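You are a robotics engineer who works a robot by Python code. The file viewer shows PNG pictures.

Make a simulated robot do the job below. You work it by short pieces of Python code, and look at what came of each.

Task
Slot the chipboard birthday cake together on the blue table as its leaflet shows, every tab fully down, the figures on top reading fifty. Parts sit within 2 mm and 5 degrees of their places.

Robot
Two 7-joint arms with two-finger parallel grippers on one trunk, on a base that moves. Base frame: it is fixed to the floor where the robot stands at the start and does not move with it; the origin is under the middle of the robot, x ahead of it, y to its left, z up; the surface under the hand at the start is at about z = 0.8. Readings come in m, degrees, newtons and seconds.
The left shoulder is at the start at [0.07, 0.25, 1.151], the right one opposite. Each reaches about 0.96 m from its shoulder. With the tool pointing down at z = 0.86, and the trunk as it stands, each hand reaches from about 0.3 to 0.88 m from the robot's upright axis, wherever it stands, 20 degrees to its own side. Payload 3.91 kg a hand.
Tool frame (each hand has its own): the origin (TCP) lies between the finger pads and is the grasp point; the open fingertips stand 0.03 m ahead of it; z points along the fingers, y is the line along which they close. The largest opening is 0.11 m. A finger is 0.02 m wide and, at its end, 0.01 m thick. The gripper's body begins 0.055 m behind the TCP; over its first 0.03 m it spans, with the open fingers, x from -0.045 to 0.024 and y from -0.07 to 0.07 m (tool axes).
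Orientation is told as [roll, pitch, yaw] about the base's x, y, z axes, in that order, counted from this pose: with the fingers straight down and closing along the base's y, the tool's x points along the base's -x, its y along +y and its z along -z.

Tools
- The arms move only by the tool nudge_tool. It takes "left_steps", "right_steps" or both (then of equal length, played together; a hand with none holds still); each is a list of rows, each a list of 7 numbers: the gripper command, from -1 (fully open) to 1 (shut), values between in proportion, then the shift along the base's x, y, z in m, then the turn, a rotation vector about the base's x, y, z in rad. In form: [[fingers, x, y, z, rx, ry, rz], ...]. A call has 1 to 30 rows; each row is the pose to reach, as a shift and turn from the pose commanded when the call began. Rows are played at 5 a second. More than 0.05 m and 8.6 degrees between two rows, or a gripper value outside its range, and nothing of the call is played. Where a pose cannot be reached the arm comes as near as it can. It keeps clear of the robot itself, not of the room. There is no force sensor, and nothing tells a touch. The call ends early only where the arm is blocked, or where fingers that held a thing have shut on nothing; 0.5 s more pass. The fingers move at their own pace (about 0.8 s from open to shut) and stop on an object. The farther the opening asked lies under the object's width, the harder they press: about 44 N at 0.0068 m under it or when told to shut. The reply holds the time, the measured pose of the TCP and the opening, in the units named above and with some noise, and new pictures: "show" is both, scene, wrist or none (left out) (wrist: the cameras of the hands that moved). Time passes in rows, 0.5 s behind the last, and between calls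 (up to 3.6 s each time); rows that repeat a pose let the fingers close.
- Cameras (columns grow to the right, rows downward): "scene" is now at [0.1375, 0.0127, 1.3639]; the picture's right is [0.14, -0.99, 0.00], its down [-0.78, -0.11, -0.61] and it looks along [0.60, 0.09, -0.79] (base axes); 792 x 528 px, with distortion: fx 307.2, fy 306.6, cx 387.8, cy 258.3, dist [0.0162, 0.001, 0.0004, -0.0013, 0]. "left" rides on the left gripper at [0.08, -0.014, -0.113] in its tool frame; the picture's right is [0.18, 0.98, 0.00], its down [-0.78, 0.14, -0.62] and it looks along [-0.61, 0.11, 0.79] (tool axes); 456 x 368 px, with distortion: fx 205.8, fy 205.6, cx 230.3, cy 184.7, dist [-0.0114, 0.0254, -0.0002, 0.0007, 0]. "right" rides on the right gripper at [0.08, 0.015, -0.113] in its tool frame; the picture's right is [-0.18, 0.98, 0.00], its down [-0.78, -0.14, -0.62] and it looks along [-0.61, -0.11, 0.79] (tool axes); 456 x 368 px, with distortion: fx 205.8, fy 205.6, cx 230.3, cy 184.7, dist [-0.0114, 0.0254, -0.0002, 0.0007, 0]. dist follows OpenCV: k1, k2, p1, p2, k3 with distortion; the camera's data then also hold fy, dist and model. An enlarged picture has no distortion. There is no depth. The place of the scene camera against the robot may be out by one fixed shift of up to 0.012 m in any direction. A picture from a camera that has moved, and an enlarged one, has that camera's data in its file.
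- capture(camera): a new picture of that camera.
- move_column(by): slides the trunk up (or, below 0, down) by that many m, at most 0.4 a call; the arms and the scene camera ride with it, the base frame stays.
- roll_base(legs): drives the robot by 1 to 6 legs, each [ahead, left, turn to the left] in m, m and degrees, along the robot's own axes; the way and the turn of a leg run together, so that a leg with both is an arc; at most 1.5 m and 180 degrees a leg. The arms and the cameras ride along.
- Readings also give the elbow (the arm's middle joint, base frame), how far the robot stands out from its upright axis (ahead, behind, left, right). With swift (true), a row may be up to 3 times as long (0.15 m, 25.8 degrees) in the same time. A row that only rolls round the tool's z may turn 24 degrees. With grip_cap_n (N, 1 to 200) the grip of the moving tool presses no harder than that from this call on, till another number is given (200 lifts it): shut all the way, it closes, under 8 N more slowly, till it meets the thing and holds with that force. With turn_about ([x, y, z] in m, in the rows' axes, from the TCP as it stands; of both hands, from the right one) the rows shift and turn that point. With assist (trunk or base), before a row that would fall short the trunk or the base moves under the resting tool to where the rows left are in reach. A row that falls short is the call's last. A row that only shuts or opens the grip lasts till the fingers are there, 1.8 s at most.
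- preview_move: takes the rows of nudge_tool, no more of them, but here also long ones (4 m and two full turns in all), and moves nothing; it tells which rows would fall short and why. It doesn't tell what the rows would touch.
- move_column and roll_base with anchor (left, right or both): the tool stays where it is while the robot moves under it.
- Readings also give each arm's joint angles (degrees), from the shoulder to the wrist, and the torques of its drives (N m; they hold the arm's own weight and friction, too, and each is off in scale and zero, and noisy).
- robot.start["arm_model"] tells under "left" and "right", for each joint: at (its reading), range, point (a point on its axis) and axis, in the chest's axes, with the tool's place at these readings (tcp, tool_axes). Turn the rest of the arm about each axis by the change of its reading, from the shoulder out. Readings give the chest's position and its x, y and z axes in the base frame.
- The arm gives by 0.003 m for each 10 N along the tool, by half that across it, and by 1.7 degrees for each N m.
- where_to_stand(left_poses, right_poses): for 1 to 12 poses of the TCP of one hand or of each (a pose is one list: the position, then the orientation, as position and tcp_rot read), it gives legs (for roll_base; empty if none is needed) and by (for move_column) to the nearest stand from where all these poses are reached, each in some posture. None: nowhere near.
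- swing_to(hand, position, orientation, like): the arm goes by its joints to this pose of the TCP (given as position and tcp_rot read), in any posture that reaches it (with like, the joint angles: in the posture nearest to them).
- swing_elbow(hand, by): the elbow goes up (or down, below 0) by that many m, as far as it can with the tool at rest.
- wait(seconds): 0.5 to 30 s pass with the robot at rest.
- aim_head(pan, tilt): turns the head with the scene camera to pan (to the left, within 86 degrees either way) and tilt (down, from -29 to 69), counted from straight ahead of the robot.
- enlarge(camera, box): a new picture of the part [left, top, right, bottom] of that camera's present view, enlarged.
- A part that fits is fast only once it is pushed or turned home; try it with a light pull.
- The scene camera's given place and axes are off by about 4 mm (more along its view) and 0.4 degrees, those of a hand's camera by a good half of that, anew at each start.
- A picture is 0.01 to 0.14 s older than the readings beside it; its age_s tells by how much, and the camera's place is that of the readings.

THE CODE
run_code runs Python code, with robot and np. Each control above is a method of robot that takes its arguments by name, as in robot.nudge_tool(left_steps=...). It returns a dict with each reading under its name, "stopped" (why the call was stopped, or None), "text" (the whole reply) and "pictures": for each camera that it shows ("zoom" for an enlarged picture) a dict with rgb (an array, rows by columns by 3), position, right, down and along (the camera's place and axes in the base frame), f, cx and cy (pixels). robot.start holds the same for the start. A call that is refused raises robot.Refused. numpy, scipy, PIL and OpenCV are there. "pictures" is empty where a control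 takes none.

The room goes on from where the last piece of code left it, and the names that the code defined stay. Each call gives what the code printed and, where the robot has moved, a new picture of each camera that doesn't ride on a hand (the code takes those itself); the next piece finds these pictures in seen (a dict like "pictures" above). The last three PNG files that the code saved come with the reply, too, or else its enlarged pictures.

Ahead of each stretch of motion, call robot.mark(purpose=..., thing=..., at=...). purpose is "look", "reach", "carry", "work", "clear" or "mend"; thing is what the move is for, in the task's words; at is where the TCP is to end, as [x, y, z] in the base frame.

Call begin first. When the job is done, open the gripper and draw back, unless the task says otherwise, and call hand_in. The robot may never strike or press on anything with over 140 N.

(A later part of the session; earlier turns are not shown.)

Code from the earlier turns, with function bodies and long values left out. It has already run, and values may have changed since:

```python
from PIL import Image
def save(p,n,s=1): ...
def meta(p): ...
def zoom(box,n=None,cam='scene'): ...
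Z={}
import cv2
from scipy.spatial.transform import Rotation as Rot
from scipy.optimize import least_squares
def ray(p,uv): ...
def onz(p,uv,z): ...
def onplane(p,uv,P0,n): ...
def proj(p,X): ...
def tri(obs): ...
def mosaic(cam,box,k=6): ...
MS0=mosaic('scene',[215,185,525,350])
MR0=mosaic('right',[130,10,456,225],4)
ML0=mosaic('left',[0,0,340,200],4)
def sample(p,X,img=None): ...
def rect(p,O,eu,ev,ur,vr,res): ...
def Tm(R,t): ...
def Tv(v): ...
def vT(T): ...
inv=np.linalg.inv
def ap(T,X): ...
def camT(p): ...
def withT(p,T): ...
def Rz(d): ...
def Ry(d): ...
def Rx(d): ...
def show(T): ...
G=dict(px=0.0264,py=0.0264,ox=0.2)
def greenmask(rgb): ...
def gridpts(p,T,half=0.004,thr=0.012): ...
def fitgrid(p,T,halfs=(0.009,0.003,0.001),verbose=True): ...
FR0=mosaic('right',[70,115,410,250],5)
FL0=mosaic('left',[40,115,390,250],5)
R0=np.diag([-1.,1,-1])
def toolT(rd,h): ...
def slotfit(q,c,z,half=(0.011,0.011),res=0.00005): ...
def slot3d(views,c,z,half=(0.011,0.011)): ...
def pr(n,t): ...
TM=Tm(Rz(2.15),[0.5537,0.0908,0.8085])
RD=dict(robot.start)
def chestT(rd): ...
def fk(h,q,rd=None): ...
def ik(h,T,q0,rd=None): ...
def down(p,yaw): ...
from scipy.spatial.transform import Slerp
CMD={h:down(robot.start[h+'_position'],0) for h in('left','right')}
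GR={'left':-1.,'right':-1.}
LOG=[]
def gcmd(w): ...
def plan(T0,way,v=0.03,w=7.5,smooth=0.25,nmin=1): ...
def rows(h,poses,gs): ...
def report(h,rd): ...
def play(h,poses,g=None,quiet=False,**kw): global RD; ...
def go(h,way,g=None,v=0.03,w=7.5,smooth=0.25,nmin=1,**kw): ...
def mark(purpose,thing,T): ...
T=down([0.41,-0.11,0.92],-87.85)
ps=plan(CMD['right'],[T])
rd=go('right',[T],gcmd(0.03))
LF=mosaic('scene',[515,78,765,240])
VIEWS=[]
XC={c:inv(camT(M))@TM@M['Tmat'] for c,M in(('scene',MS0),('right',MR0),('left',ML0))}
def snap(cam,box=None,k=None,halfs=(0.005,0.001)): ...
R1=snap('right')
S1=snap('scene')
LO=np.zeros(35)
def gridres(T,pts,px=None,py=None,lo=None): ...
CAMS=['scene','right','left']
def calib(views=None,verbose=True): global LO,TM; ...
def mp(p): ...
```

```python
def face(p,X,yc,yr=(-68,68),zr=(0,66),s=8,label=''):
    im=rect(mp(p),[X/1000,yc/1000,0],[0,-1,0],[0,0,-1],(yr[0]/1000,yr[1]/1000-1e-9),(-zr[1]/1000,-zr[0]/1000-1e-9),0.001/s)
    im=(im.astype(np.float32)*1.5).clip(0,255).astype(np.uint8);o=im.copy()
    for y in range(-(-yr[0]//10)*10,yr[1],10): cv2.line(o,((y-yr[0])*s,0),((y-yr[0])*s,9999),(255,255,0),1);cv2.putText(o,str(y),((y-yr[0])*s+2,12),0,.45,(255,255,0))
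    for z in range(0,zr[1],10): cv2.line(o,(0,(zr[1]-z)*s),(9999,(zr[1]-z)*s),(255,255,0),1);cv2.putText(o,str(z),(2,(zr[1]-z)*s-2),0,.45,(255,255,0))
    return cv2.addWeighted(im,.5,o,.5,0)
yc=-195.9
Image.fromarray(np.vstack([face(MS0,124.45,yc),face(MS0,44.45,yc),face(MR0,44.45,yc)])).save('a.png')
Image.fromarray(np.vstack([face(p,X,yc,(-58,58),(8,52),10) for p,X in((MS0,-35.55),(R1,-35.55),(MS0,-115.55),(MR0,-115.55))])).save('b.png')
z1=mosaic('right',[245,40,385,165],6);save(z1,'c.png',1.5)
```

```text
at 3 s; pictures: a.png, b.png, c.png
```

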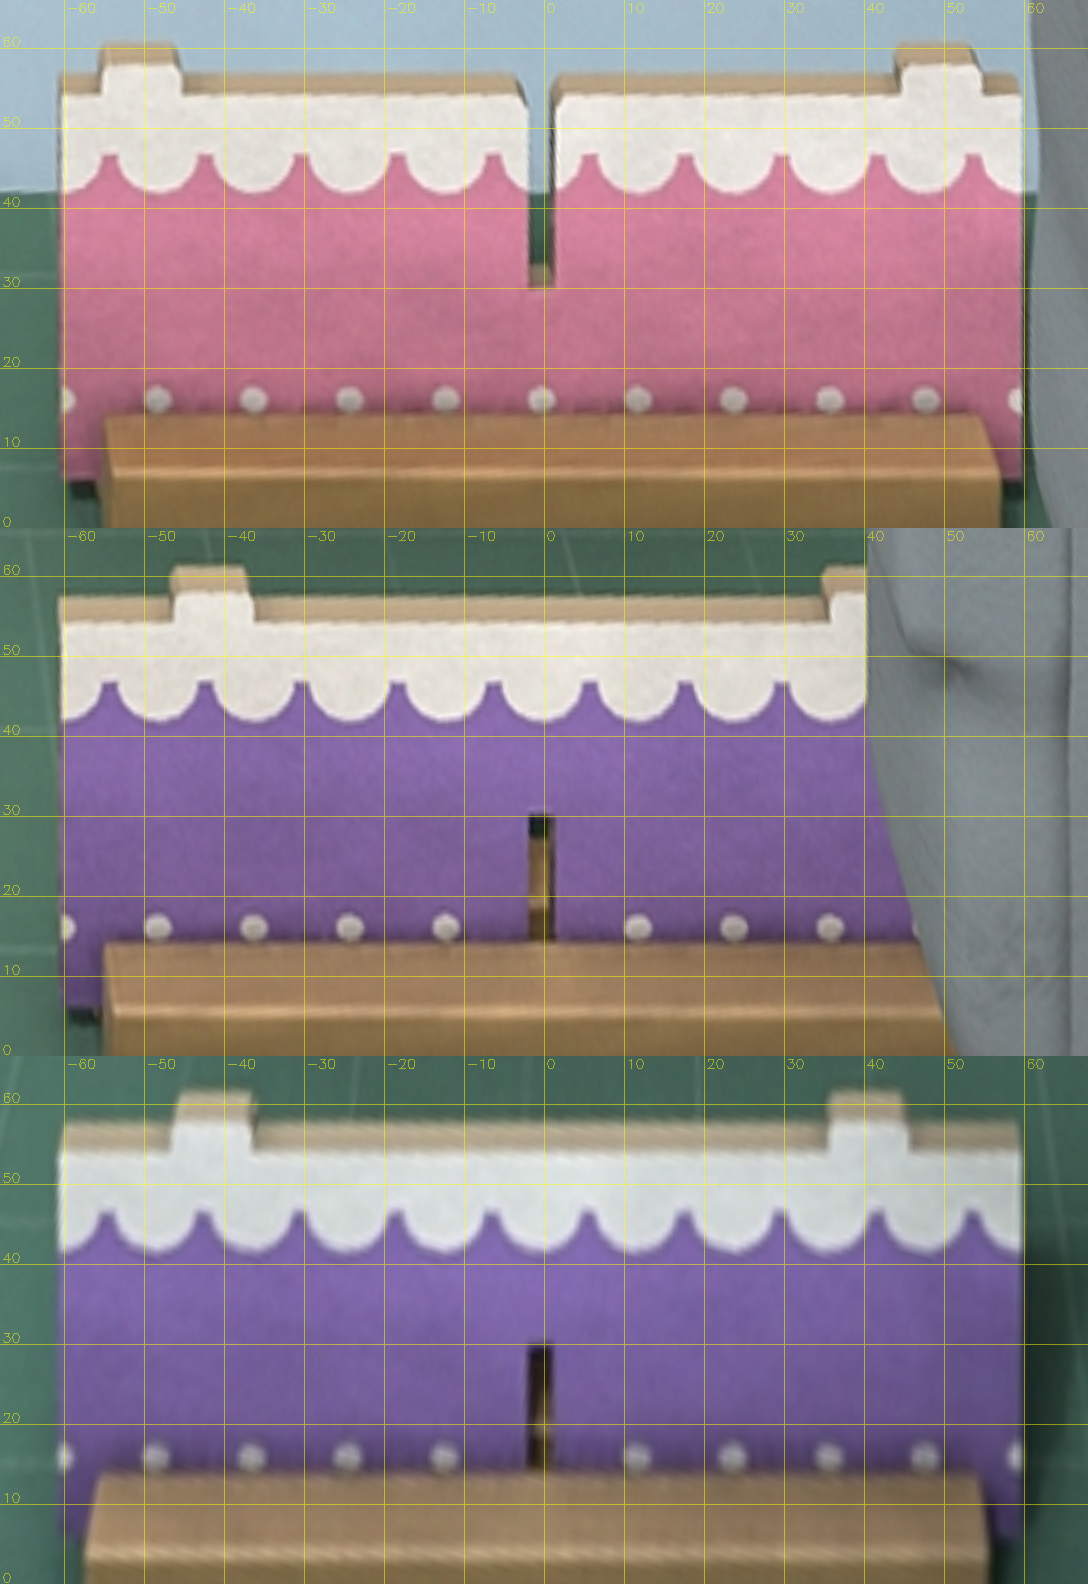

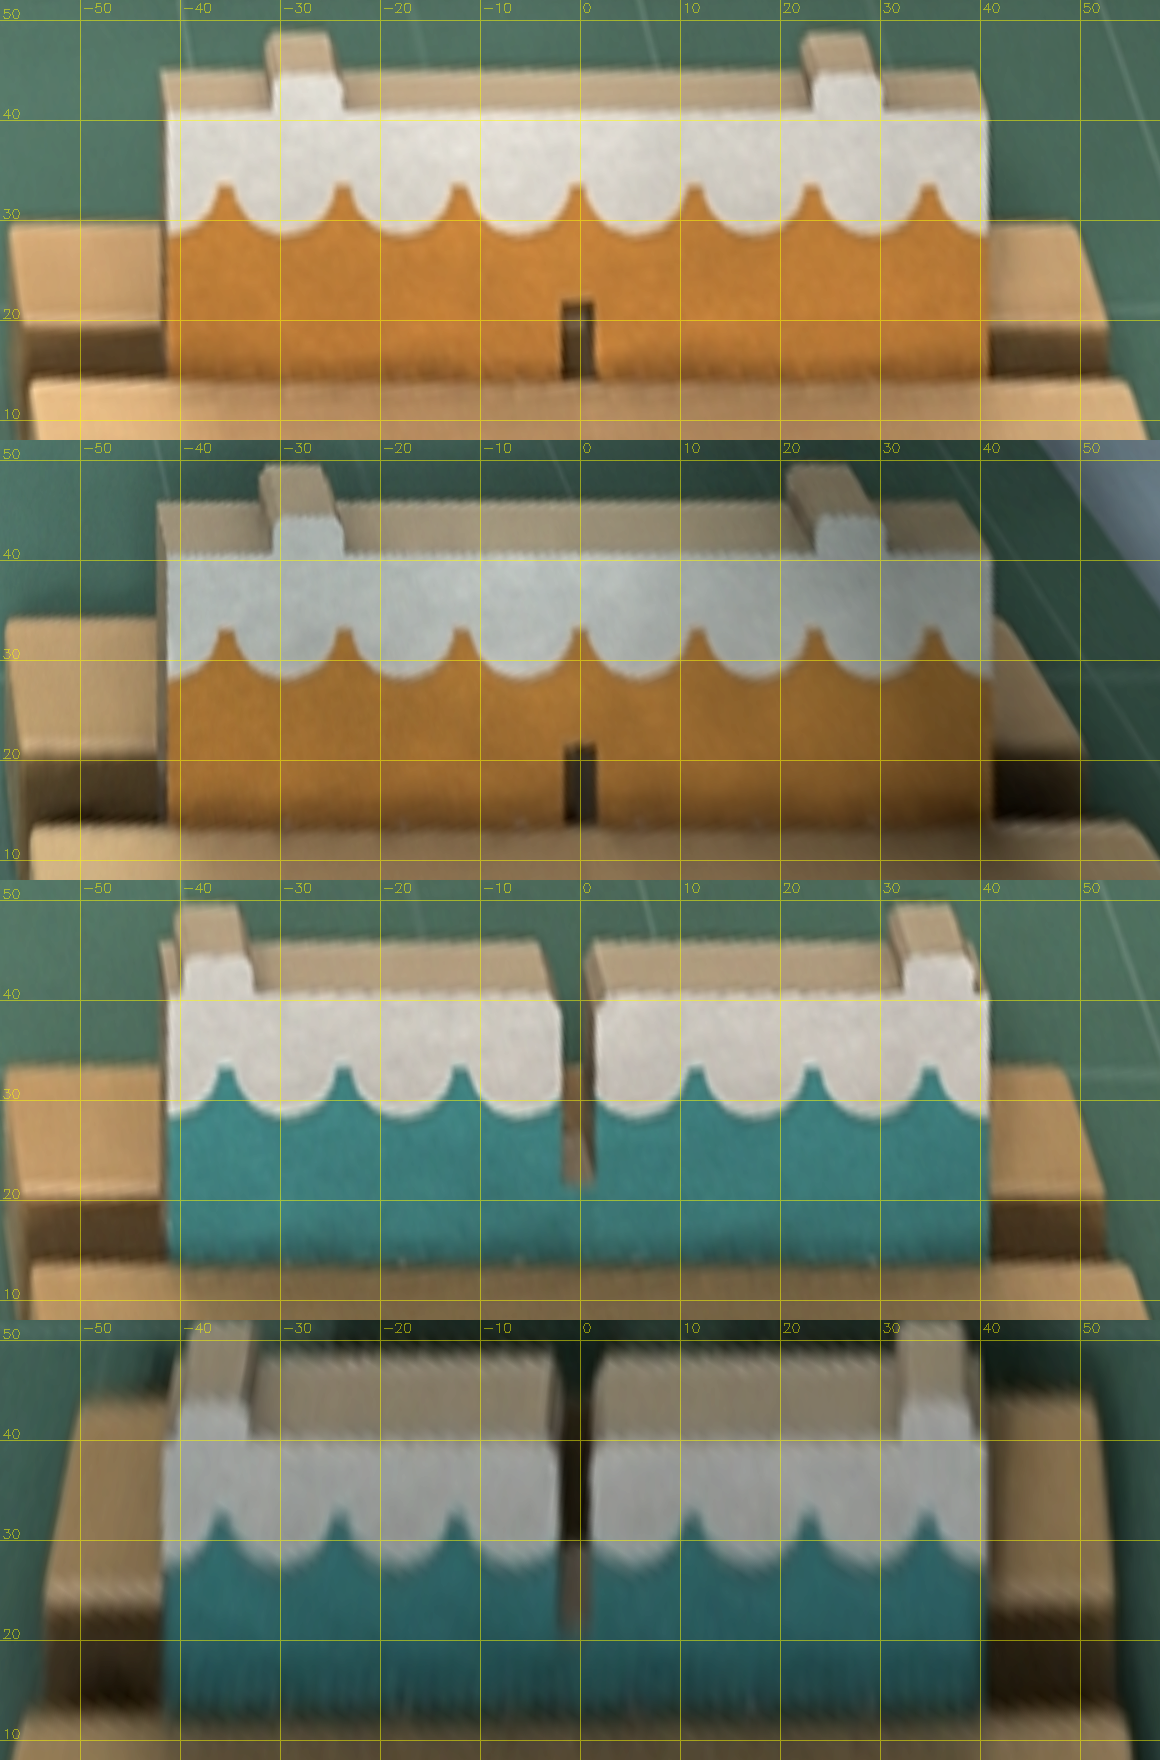

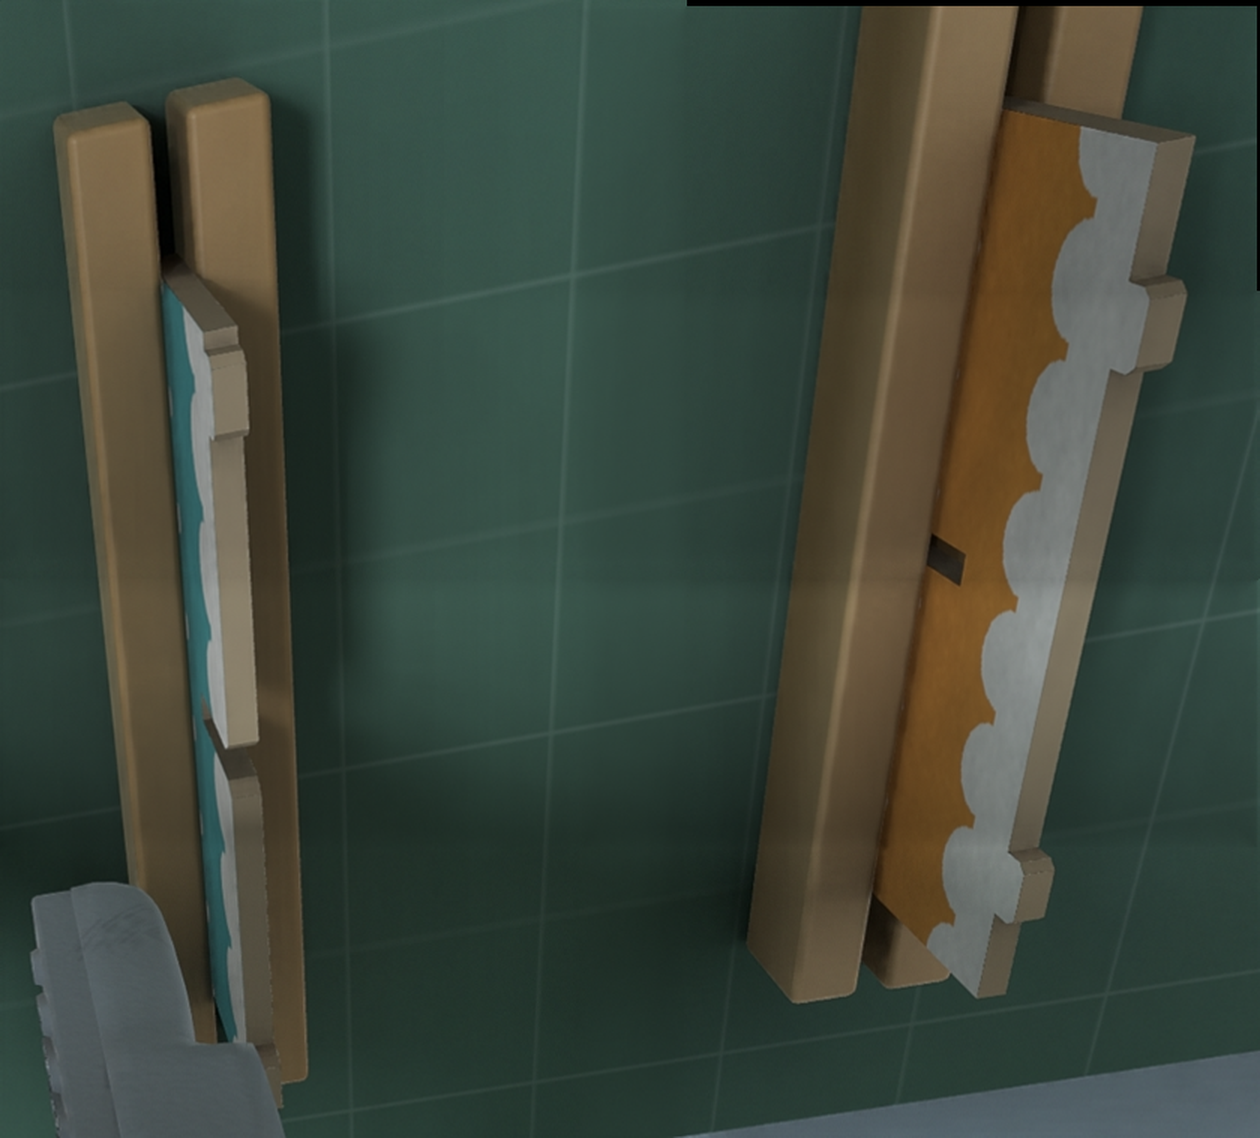

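```python
feat={'right':[(FR0,{'-y+x':(451,199),'-y-x':(493.5,297),'+y+x':(1165,80),'+y-x':(1162,198),'s0':(188,619),'s1':(434,588),'s2':(1101,507),'s3':(1402,468)}),
 (Z['rf'],{'-y+x':(725,794),'-y-x':(701,719),'+y+x':(147,728),'s3':(384,433),'s2':(520,446)})],
 'left':[(FL0,{'-y+x':(579,79),'-y-x':(584,193),'+y+x':(1303,201),'+y-x':(1259,299),'s0':(327,485),'s1':(639,523),'s2':(1319,605),'s3':(1571,635)}),
 (Z['lf'],{'+y+x':(329,619),'+y-x':(365,585),'s3':(125,234),'s2':(214,239),'s1':(434,253),'s0':(526,258)})]}
def geo(g):
    a,b,sx,sz,y1,y2=g
    return {'-y+x':[a,-b,.03],'-y-x':[-a,-b,.03],'+y+x':[a,b,.03],'+y-x':[-a,b,.03],'s0':[sx,-y2,sz],'s1':[sx,-y1,sz],'s2':[sx,y1,sz],'s3':[sx,y2,sz]}
def ff(x):
    r=[];g=geo(x[12:])
    for i,h in enumerate(('right','left')):
        Tt=camT(mp(feat[h][0][0]))@inv(Tv(x[6*i:6*i+6]))
        for p,d in feat[h]:
            q=mp(p)
            for k,u in d.items(): r+=list(proj(q,ap(Tt,g[k]))-u)
    return np.array(r)
x0=np.r_[vT(inv(toolT(robot.start,'right'))@camT(FR0)),vT(inv(toolT(robot.start,'left'))@camT(FL0)),.01,.055,.02,-.06,.03,.05]
s=least_squares(ff,x0,x_scale=1e-3);print(s.fun.round(1));print(s.x[12:]*1000)
N={'right':Tv(s.x[:6]),'left':Tv(s.x[6:12])}
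def toolM(p): return camT(mp(p))@inv(N[p['cam']])
def rpy(T): return np.r_[T[:3,3]*1000,Rot.from_matrix(T[:3,:3]@R0.T).as_euler('xyz',degrees=True)].round(2)
for h in N: print(h,(N[h]@inv(XC[h]))[:3])
print(rpy(TM@toolM(FR0)),rpy(toolT(robot.start,'right')))
print(rpy(TM@toolM(R1)),rpy(toolT(RD,'right')),rpy(CMD['right']))
print(rpy(TM@toolM(FL0)),rpy(toolT(robot.start,'left')))
print(np.sqrt(np.diag(inv(s.jac.T@s.jac)))*1000)
```

```text
[-0.7  0.1  0.5  0.2  0.5  1.8 -1.2 -2.7 -2.6  0.  -0.1  0.5 -0.6 -0.4 -0.2  1.6 -1.2 -0.3 -1.3 -1.3 -1.6  1.  -2.9  0.7 -1.6  1.  -0.6  0.2 -0.3  1.  -0.6
 -1.  -1.1 -0.6  1.1  0.1 -0.9 -0.3 -1.3  0.  -1.9  0.5 -2.8  0.6 -1.5 -1.8 -1.7  0.2 -1.9  0.7 -1.9  0.3 -2.4  0.9]
[  9.7091  55.8296  24.167  -63.8078  25.1932  45.8572]
right [[-0.1766 -0.773  -0.6094  0.0832]
 [ 0.9843 -0.1393 -0.1086  0.0154]
 [-0.0009 -0.619   0.7854 -0.114 ]]
left [[ 0.1793 -0.7703 -0.6119  0.0837]
 [ 0.9838  0.1415  0.1102 -0.0128]
 [ 0.0017 -0.6217  0.7832 -0.1139]]
[ 399.6  -144.66 1098.45   -0.04    0.38   -0.15] [ 398.5 -142.7 1100.1    0.     0.1    0. ]
[ 410.31 -112.07  918.9     0.12    0.11  -87.98] [ 410.1 -109.   920.1    0.2    0.   -87.9] [ 410.   -110.    920.      0.      0.    -87.85]
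[ 577.47  311.58 1138.01    0.      0.57   -0.  ] [ 576.6  314.1 1139.1    0.     0.1    0. ]
[1.516  0.1226 0.834  8.9212 7.5036 1.8842 1.491  0.1243 0.8346 7.0431 8.452  2.467  0.0762 0.0916 0.9973 0.3053 0.0525 0.0781]
at 3 s; pictures: none, as the robot has not moved
```

```python
for p in (FR0,FL0,MR0,ML0): p['rd']=dict(robot.start)
def ff2(x):
    r=list(ff(x))
    for i,h in enumerate(('right','left')):
        for p in [v for v in VIEWS if v['cam']==h]:
            r+=list(vT(inv(toolT(p['rd'],h))@TM@camT(mp(p))@inv(Tv(x[6*i:6*i+6])))[3:]/0.002)
    return np.array(r)
def fitN():
    s=least_squares(ff2,x0,x_scale=1e-3);print(s.x[12:]*1000,s.fun.std())
    N.update({'right':Tv(s.x[:6]),'left':Tv(s.x[6:12])})
    for h in N: print(h,show(N[h]@inv(XC[h])))
fitN()
print(rpy(TM@toolM(FR0)),rpy(toolT(robot.start,'right')))
print(rpy(TM@toolM(R1)),rpy(toolT(RD,'right')),rpy(CMD['right']))
print(rpy(TM@toolM(FL0)),rpy(toolT(robot.start,'left')))
def toolnow(h):
    p=robot.capture(camera=h)['pictures'][h];return inv(TM)@camT(p)@XC[h]@inv(N[h])
def dm(p,yaw): return down(np.array(p)/1000,yaw)
def cmdfor(h,Tmat,now=None):
    """command that brings the true tool to Tmat (mat frame), keeping today's offset"""
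    A=TM@(toolnow(h) if now is None else now);B=TM@Tmat
    return Tm(B[:3,:3]@A[:3,:3].T@CMD[h][:3,:3],CMD[h][:3,3]+B[:3,3]-A[:3,3])
T=cmdfor('right',dm([125.9,-195.55,102],-90))
mark('reach','pink wall',cmdfor('right',dm([125.9,-195.55,57],-90)))
go('right',[T]);print(rpy(toolnow('right')))
R2=snap('right');S2=snap('scene');save(R2,'a.png');save(S2,'b.png');calib();fitN();print(rpy(toolnow('right')))
```

```text
[  9.6798  55.817   23.6391 -63.8617  25.2071  45.8801] 1.151513216393664
right [  82.47   15.45 -114.35  -27.64  -33.09   96.11]
left [  82.91  -12.8  -114.27  -31.68  -26.47   76.49]
[ 399.41 -144.65 1098.49   -0.02    0.12   -0.11] [ 398.5 -142.7 1100.1    0.     0.1    0. ]
[ 410.31 -111.87  918.93    0.14   -0.16  -87.94] [ 410.1 -109.   920.1    0.2    0.   -87.9] [ 410.   -110.    920.      0.      0.    -87.85]
[ 577.31  311.58 1138.07   -0.01    0.25   -0.01] [ 576.6  314.1 1139.1    0.     0.1    0. ]
t 6.2 right pos [0.6904, -0.097, 0.9127] rot [-0.2, -0.2, -87.7] w 0.03 | meas-cmd mm [ 0.7  0.8 -0.2] | stopped None
   q [83.7, 21.8, -86.4, 74.8, -96.1, 89.7, -39.5] tq [27.25, 1.18, 8.6, 0.84, -0.13, -0.06, 0.08]
[ 124.2  -195.86  100.77   -0.23   -0.23  -90.01]
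right n 164 sd mm 0.028 pose sd [0.02 0.02 0.02 0.09 0.09 0.06]
  mat by this view [554.71  90.75 809.89  -0.1    0.09   2.19]
scene n 538 sd mm 0.035 pose sd [0.03 0.03 0.01 0.04 0.04 0.01]
  mat by this view [556.67  90.92 810.01   0.01   0.04   2.18]
TM [556.    89.65 816.65   0.01   0.13   2.14] sd [0.04 0.04 1.64] pitch 25.222 +- 0.003
scene [10.   -7.21  6.33 -0.73  0.15  0.1 ]
right [-0.87  6.14 -3.08  0.01  0.2   0.06]
left [-3.3   3.55 -1.52 -0.24 -0.01  0.03]
   scene 530 mean -0.003 0.008 sd 0.038
   right 390 mean 0.002 -0.001 sd 0.066
   left 366 mean -0.000 0.000 sd 0.027
   right 116 mean 0.036 0.004 sd 0.108
   scene 470 mean 0.012 -0.023 sd 0.041
   right 164 mean -0.020 0.000 sd 0.050
   scene 538 mean -0.009 0.012 sd 0.040
[  9.6189  55.4942  23.3188 -63.389   25.0667  45.6235] 1.1891314514262796
right [  82.81   15.14 -108.56  -27.65  -33.09   96.1 ]
left [  82.74  -10.28 -109.34  -31.67  -26.45   76.46]
[ 125.28 -194.79  100.11   -0.15   -0.23  -89.97]
at 6 s; pictures: scene, a.png, b.png
```

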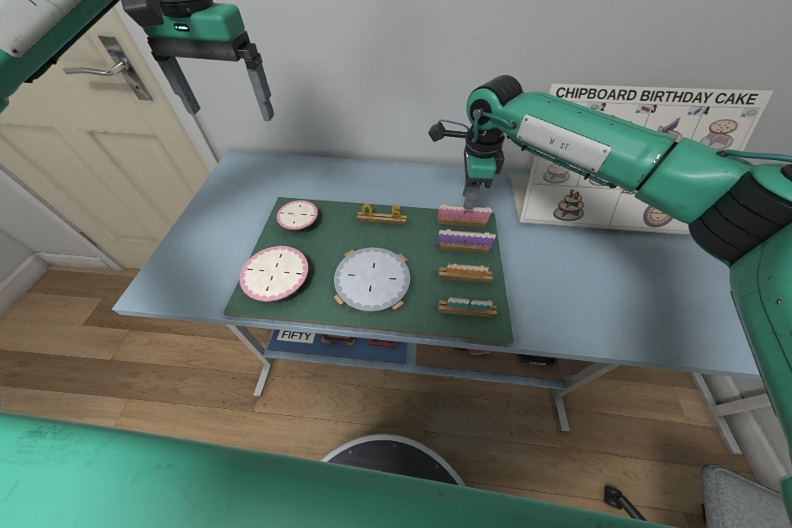

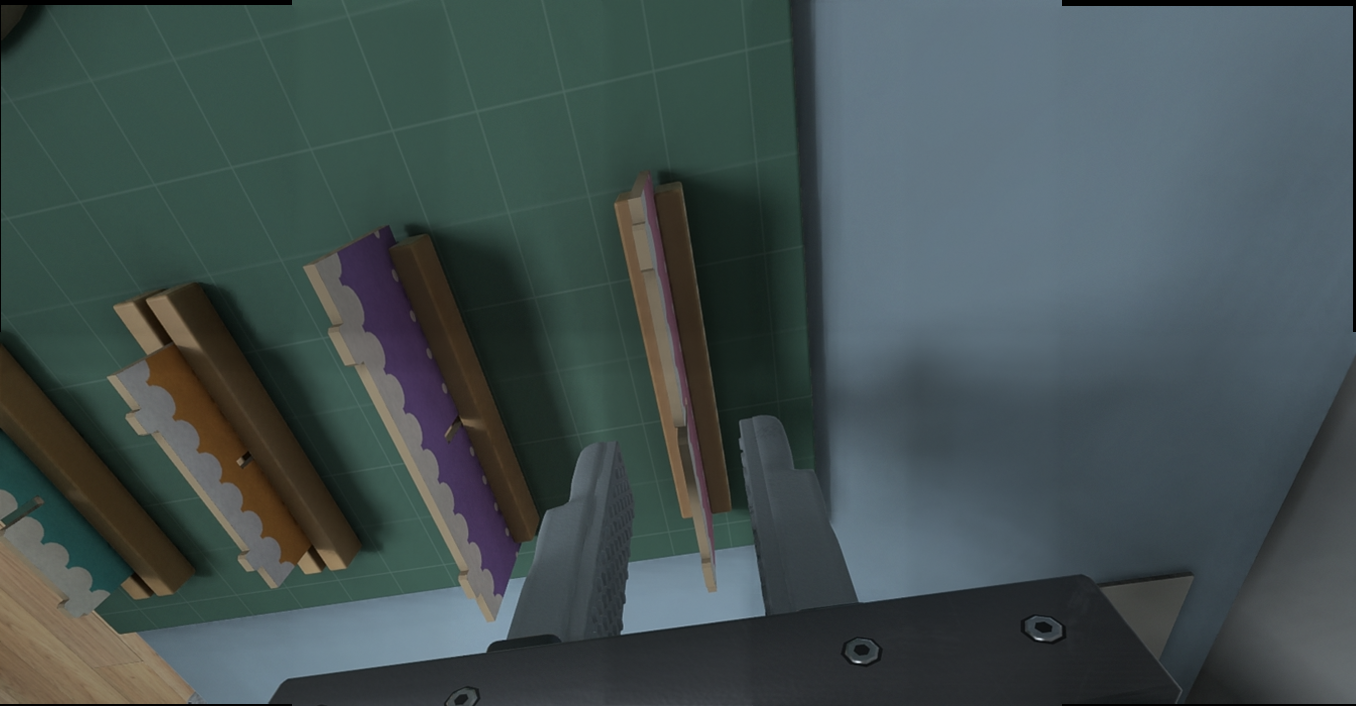

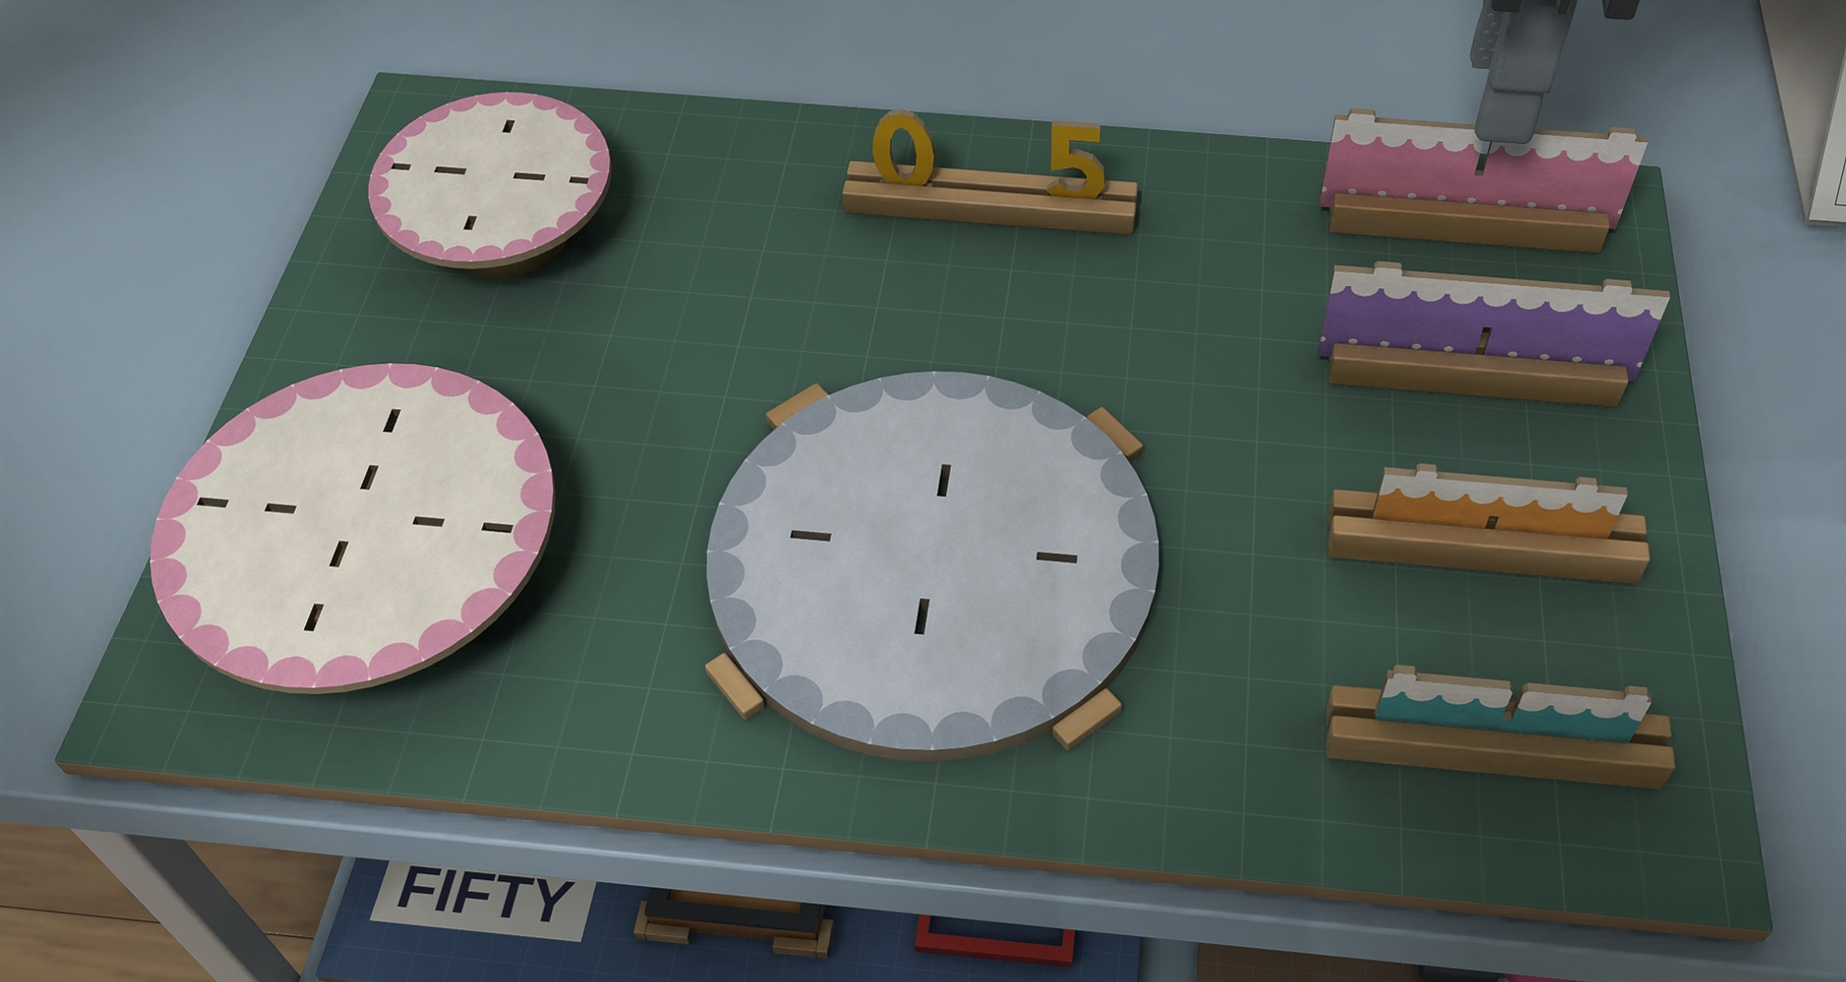

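```python
G.update(px=.025367,py=.025367)
def refit_lines():
    global LO
    vs=[p for p in VIEWS if 'gp' in p and len(p['gp'])>60][-16:]
    def f(x):
        lo=x[:35]*1000
        return np.concatenate([gridres(p['Tmat']@Tv(x[35+6*i:41+6*i]),p['gp'],lo=lo)/0.03 for i,p in enumerate(vs)]+[lo/0.12])
    s=least_squares(f,np.r_[LO/1000,np.zeros(6*len(vs))],x_scale=1e-3,loss='soft_l1',f_scale=2);LO=s.x[:35]*1000
    for i,p in enumerate(vs): p['Tmat']=p['Tmat']@Tv(s.x[35+6*i:41+6*i])
    print([round(gridres(p['Tmat'],p['gp']).std(),3) for p in vs],LO.round(2))
refit_lines()
def mp(p): return withT(p,p['Tmat'])
FR0['Tmat']=MR0['Tmat'];FL0['Tmat']=ML0['Tmat'];Z['rf']['Tmat']=Z['lf']['Tmat']=MS0['Tmat']
def calib():
    global TM
    def f(x):
        T=Tv(x[:6]);X={c:Tv(x[6+6*i:12+6*i]) for i,c in enumerate(CAMS)}
        r=[vT(inv(T@p['Tmat'])@camT(p)@X[p['cam']])/np.r_[[.001]*3,[.0015]*3] for p in VIEWS if 'gp' in p]
        return np.concatenate(r+[x[3:5]/0.0003,x[6:9]/.012,x[9:12]/.008,x[12:15]/.002,x[15:18]/.004,x[18:21]/.002,x[21:24]/.004])
    s=least_squares(f,np.r_[vT(TM),np.zeros(18)],x_scale=1e-3);TM=Tv(s.x[:6]);XC.update({c:Tv(s.x[6+6*i:12+6*i]) for i,c in enumerate(CAMS)})
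    print('TM',show(TM),[show(XC[c]) for c in CAMS])
calib();fitN()
for p in (MR0,R1,R2,ML0): print(rpy(TM@toolM(p)),rpy(toolT(p['rd'],p['cam'])),show(TM@p['Tmat'])[:3]-show(camT(p)@XC[p['cam']])[:3])
print(rpy(toolM(R2)))
LF2=mosaic('scene',[520,170,710,240]);save(LF2,'a.png')
Image.fromarray(np.vstack([face(S2,124.45,yc),face(R2,127.45,yc),face(R2,47.45,yc)])).save('b.png')
```

```text
[np.float64(0.034), np.float64(0.039), np.float64(0.024), np.float64(0.033), np.float64(0.034), np.float64(0.031), np.float64(0.034)] [ 0.16 -0.18 -0.18 -0.12 -0.11 -0.04 -0.03  0.01  0.05  0.07  0.09  0.09  0.15 -0.02  0.03  0.06  0.01  0.12  0.02  0.2   0.06  0.28  0.09 -0.17 -0.13 -0.11
 -0.14 -0.05 -0.15  0.02 -0.12  0.09 -0.1   0.16 -0.06]
TM [556.49  91.75 809.97  -0.     0.01   2.18] [array([ 8.03, -2.08,  8.18, -0.59,  0.16,  0.04]), array([-0.8 ,  1.47, -0.04, -0.05,  0.29,  0.07]), array([ 0.01,  0.36,  1.25, -0.34,  0.  , -0.02])]
[  9.6765  55.8102  23.6301 -63.8569  25.2006  45.8686] 1.1239977141129112
right [  81.76   14.75 -114.48  -27.64  -33.14   96.1 ]
left [  82.06  -13.49 -114.11  -31.68  -26.47   76.49]
[ 398.92 -143.77 1098.38   -0.03    0.05   -0.09] [ 398.5 -142.7 1100.1    0.     0.1    0. ] [ 0.09  0.16 -0.08]
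[ 409.92 -111.12  918.8     0.22   -0.12  -87.93] [ 410.1 -109.   920.1    0.2    0.   -87.9] [-1.24 -0.07  0.07]
[690.   -99.24 910.6   -0.21  -0.14 -87.82] [690.4 -97.  912.7  -0.2  -0.2 -87.7] [ 0.84 -0.1   0.22]
[ 576.8   312.34 1138.1     0.      0.21   -0.  ] [ 576.6  314.1 1139.1    0.     0.1    0. ] [ 0.25  0.05 -0.2 ]
[ 126.13 -195.94  100.64   -0.2    -0.14  -90.  ]
at 6 s; pictures: a.png, b.png
```

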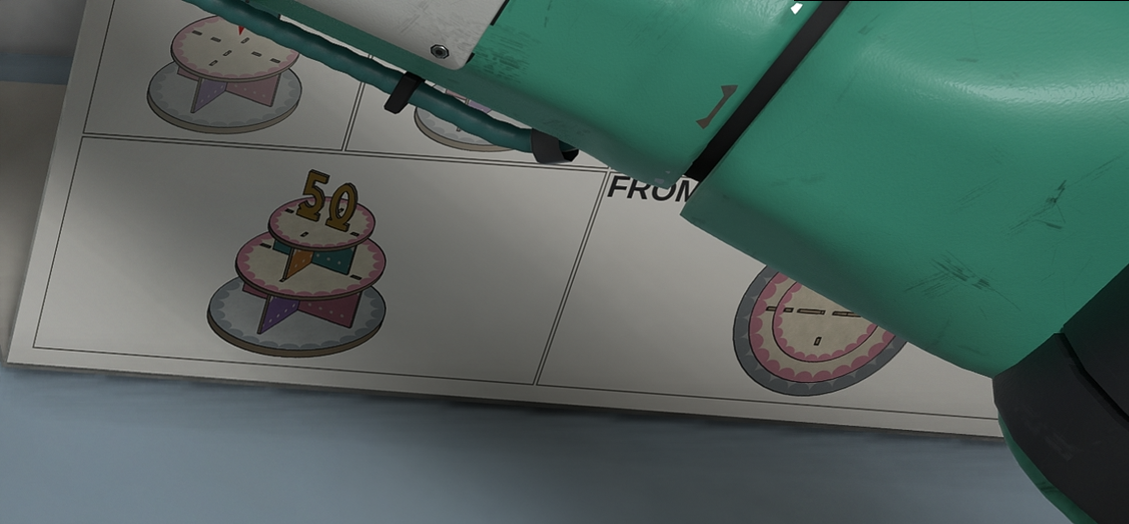

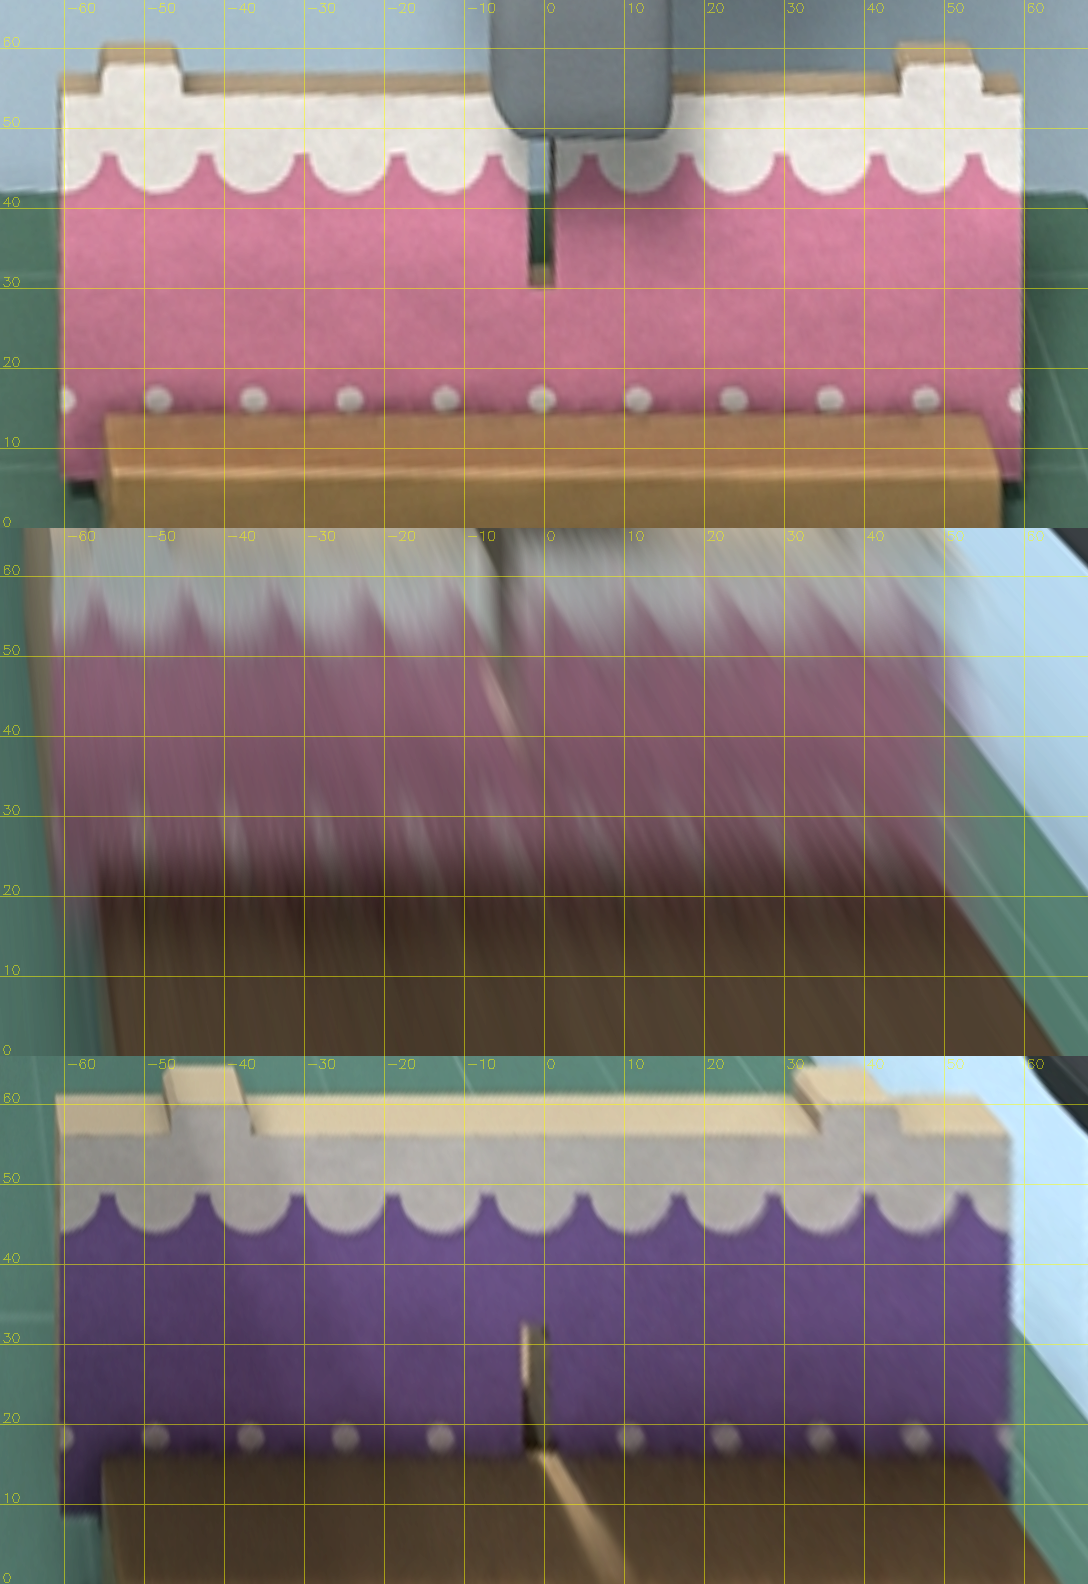

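```python
def ba(intr=True,tight=True,dist=False):
    vs=[p for p in VIEWS if 'gp' in p];CT=[camT(p) for p in vs]
    def f(x,pr=False):
        T=Tv(x[:6]);X={c:Tv(x[6+6*i:12+6*i]) for i,c in enumerate(CAMS)};lo=x[24:59]*1000;px,py=x[59:61];I=x[61:76].reshape(3,5)
        r=[]
        for j,(p,c) in enumerate(zip(vs,CT)):
            k=I[CAMS.index(p['cam'])];q=p['gp'].copy();r2=q[:,2]**2+q[:,3]**2
            q[:,2]=q[:,2]*(1+k[0]+k[4]*r2)+k[2];q[:,3]=q[:,3]*(1+k[0]+k[1]+k[4]*r2)+k[3]
            d=x[76+6*j:82+6*j];e=gridres(inv(T)@c@Tv(d)@X[p['cam']],q,px,py,lo);r+=[e/.03,d/(0.00005 if tight else .002)]
            if pr: print('  ',p['cam'],'%.4f'%e.std(),(d*1000).round(2))
        r+=[x[3:5]/0.0002,x[6:9]/.012,x[9:12]/.008,x[12:15]/.002,x[15:18]/.004,x[18:21]/.002,x[21:24]/.004,lo/.12,(I/(np.array([.01,.003,.01,.01,.01 if dist else 1e-6]) if intr else 1e-6)).ravel()]
        return np.concatenate(r)
    x0_=np.r_[vT(TM),np.concatenate([vT(XC[c]) for c in CAMS]),LO/1000,G['px'],G['py'],np.zeros(15+6*len(vs))]
    s=least_squares(f,x0_,x_scale=1e-3,loss='soft_l1',f_scale=2);sd=np.sqrt(np.diag(inv(s.jac.T@s.jac)))
    print('intr',intr,'tight',tight,'dist',dist,'cost',round(s.cost),'pitch',s.x[59:61]*1000,sd[59:61]*1000);print(show(Tv(s.x[:6])),[show(Tv(s.x[6+6*i:12+6*i])) for i in range(3)]);print(np.c_[s.x[61:76].reshape(3,5),sd[61:76].reshape(3,5)]);f(s.x,True);return s
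ba(False,False);ba(True,False);ba(True,True);sb=ba(True,True,True)
```

```text
intr False tight False dist False cost 995 pitch [11.7206 11.7094] [0.5184 0.5178]
[491.32  47.29 981.26  -0.     0.     2.16] [array([ 28.49, -48.67, 200.52,  -0.58,   0.16,   0.06]), array([  1.61,  13.74, -18.95,  -0.05,   0.27,   0.09]), array([-76.4 , -46.96,   8.48,  -0.31,  -0.02,  -0.01])]
[[ 0. -0.  0.  0.  0.  0.  0.  0.  0.  0.]
 [-0.  0.  0.  0.  0.  0.  0.  0.  0.  0.]
 [-0.  0.  0.  0.  0.  0.  0.  0.  0.  0.]]
   scene 0.0159 [ 0.16 -0.11  0.53 -0.13  0.04  0.04]
   right 0.0175 [82.73 -2.14 85.22 -1.73 -0.13 -0.33]
   left 0.0112 [-71.24 -40.9    8.56  -1.33   0.16   0.06]
   right 0.0151 [  1.6    1.99 -34.33   0.29   0.66   0.4 ]
   scene 0.0159 [ 0.13 -0.31  0.23 -0.08  0.06  0.04]
   right 0.0143 [-145.43   26.08  -20.57    1.17    0.48    0.29]
   scene 0.0159 [ 0.22 -0.18 -0.09 -0.23  0.16 -0.01]
intr True tight False dist False cost 890 pitch [16.3101 16.3058] [0.6303 0.63  ]
[514.7   58.47 922.73  -0.     0.     2.17] [array([ 25.49, -32.71, 133.74,  -0.18,   0.12,   0.06]), array([  1.73,  11.26, -10.79,   0.04,   0.28,   0.09]), array([-52.01, -28.79,   6.3 ,  -0.38,   0.  ,  -0.  ])]
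[[-0.0071 -0.0015  0.0007  0.0062  0.      0.0068  0.003   0.0001  0.006   0.    ]
 [ 0.0014 -0.0003  0.0001  0.0019  0.      0.0045  0.0028  0.0001  0.0047  0.    ]
 [ 0.0001  0.004   0.0008 -0.0072 -0.      0.0057  0.0036  0.0002  0.0059  0.    ]]
   scene 0.0188 [ 0.17 -0.11  0.41 -0.02  0.01  0.04]
   right 0.0202 [50.41 -2.   57.43 -1.13  0.25 -0.36]
   left 0.0154 [-50.21 -27.2    6.35  -1.44   0.15   0.09]
   right 0.0206 [  1.73   1.82 -21.31   0.17   0.48   0.39]
   scene 0.0192 [ 0.12 -0.24  0.21 -0.    0.06  0.04]
   right 0.0201 [-95.25  17.84 -12.29   1.11   0.31   0.32]
   scene 0.0187 [ 0.19 -0.18  0.03 -0.12  0.11 -0.01]
intr True tight True dist False cost 1060 pitch [25.2034 25.1952] [0.0121 0.0082]
[555.87  89.48 811.37  -0.02   0.08   2.17] [array([ 9.88, -2.81,  7.7 , -0.36,  0.13,  0.05]), array([-1.26,  3.17, -0.27, -0.22,  0.26,  0.06]), array([-3.93, -0.21,  2.2 , -0.38,  0.01, -0.  ])]
[[-0.0048 -0.0011  0.0007  0.0049  0.      0.0064  0.0028  0.0001  0.0056  0.    ]
 [-0.0045  0.0013  0.0002 -0.0048  0.      0.0021  0.0021  0.0001  0.0011  0.    ]
 [ 0.0002  0.0001  0.0008 -0.0022  0.      0.0038  0.0021  0.0001  0.0042  0.    ]]
   scene 0.0292 [ 0.03  0.01 -0.02  0.02 -0.03  0.01]
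   right 0.0317 [ 0.   -0.    0.01 -0.03  0.08 -0.25]
   left 0.0237 [-0. -0.  0. -0.  0. -0.]
   right 0.0330 [ 0.01  0.06 -0.09 -0.03 -0.01  0.03]
   scene 0.0299 [-0.01  0.03 -0.03  0.03 -0.01  0.02]
   right 0.0318 [-0.01 -0.05  0.07  0.08 -0.05  0.08]
   scene 0.0290 [-0.01 -0.04  0.05 -0.05  0.03 -0.03]
intr True tight True dist True cost 1046 pitch [25.2056 25.1971] [0.0121 0.0083]
[556.11  89.7  811.24  -0.01   0.08   2.17] [array([ 9.84, -2.93,  7.9 , -0.36,  0.12,  0.06]), array([-1.06,  2.44, -0.53, -0.27,  0.26,  0.05]), array([-3.86, -0.11,  2.26, -0.39,  0.02,  0.01])]
[[-0.0049 -0.0012  0.0007  0.0049  0.0004  0.0064  0.0028  0.0001  0.0056  0.0002]
 [-0.0054  0.      0.0004 -0.0042  0.0003  0.002   0.002   0.0001  0.0011  0.0001]
 [-0.     -0.0001  0.0008 -0.0023  0.      0.0038  0.0021  0.0001  0.0041  0.0001]]
   scene 0.0291 [ 0.03  0.01 -0.02  0.02 -0.03  0.01]
   right 0.0317 [ 0.   -0.    0.01 -0.03  0.05 -0.13]
   left 0.0240 [-0. -0.  0. -0.  0.  0.]
   right 0.0341 [ 0.01  0.06 -0.1  -0.03 -0.04  0.05]
   scene 0.0297 [-0.02  0.03 -0.03  0.03 -0.    0.02]
   right 0.0299 [-0.01 -0.06  0.08  0.07 -0.    0.04]
   scene 0.0288 [-0.01 -0.04  0.05 -0.05  0.03 -0.03]
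at 6 s; pictures: none, as the robot has not moved
```

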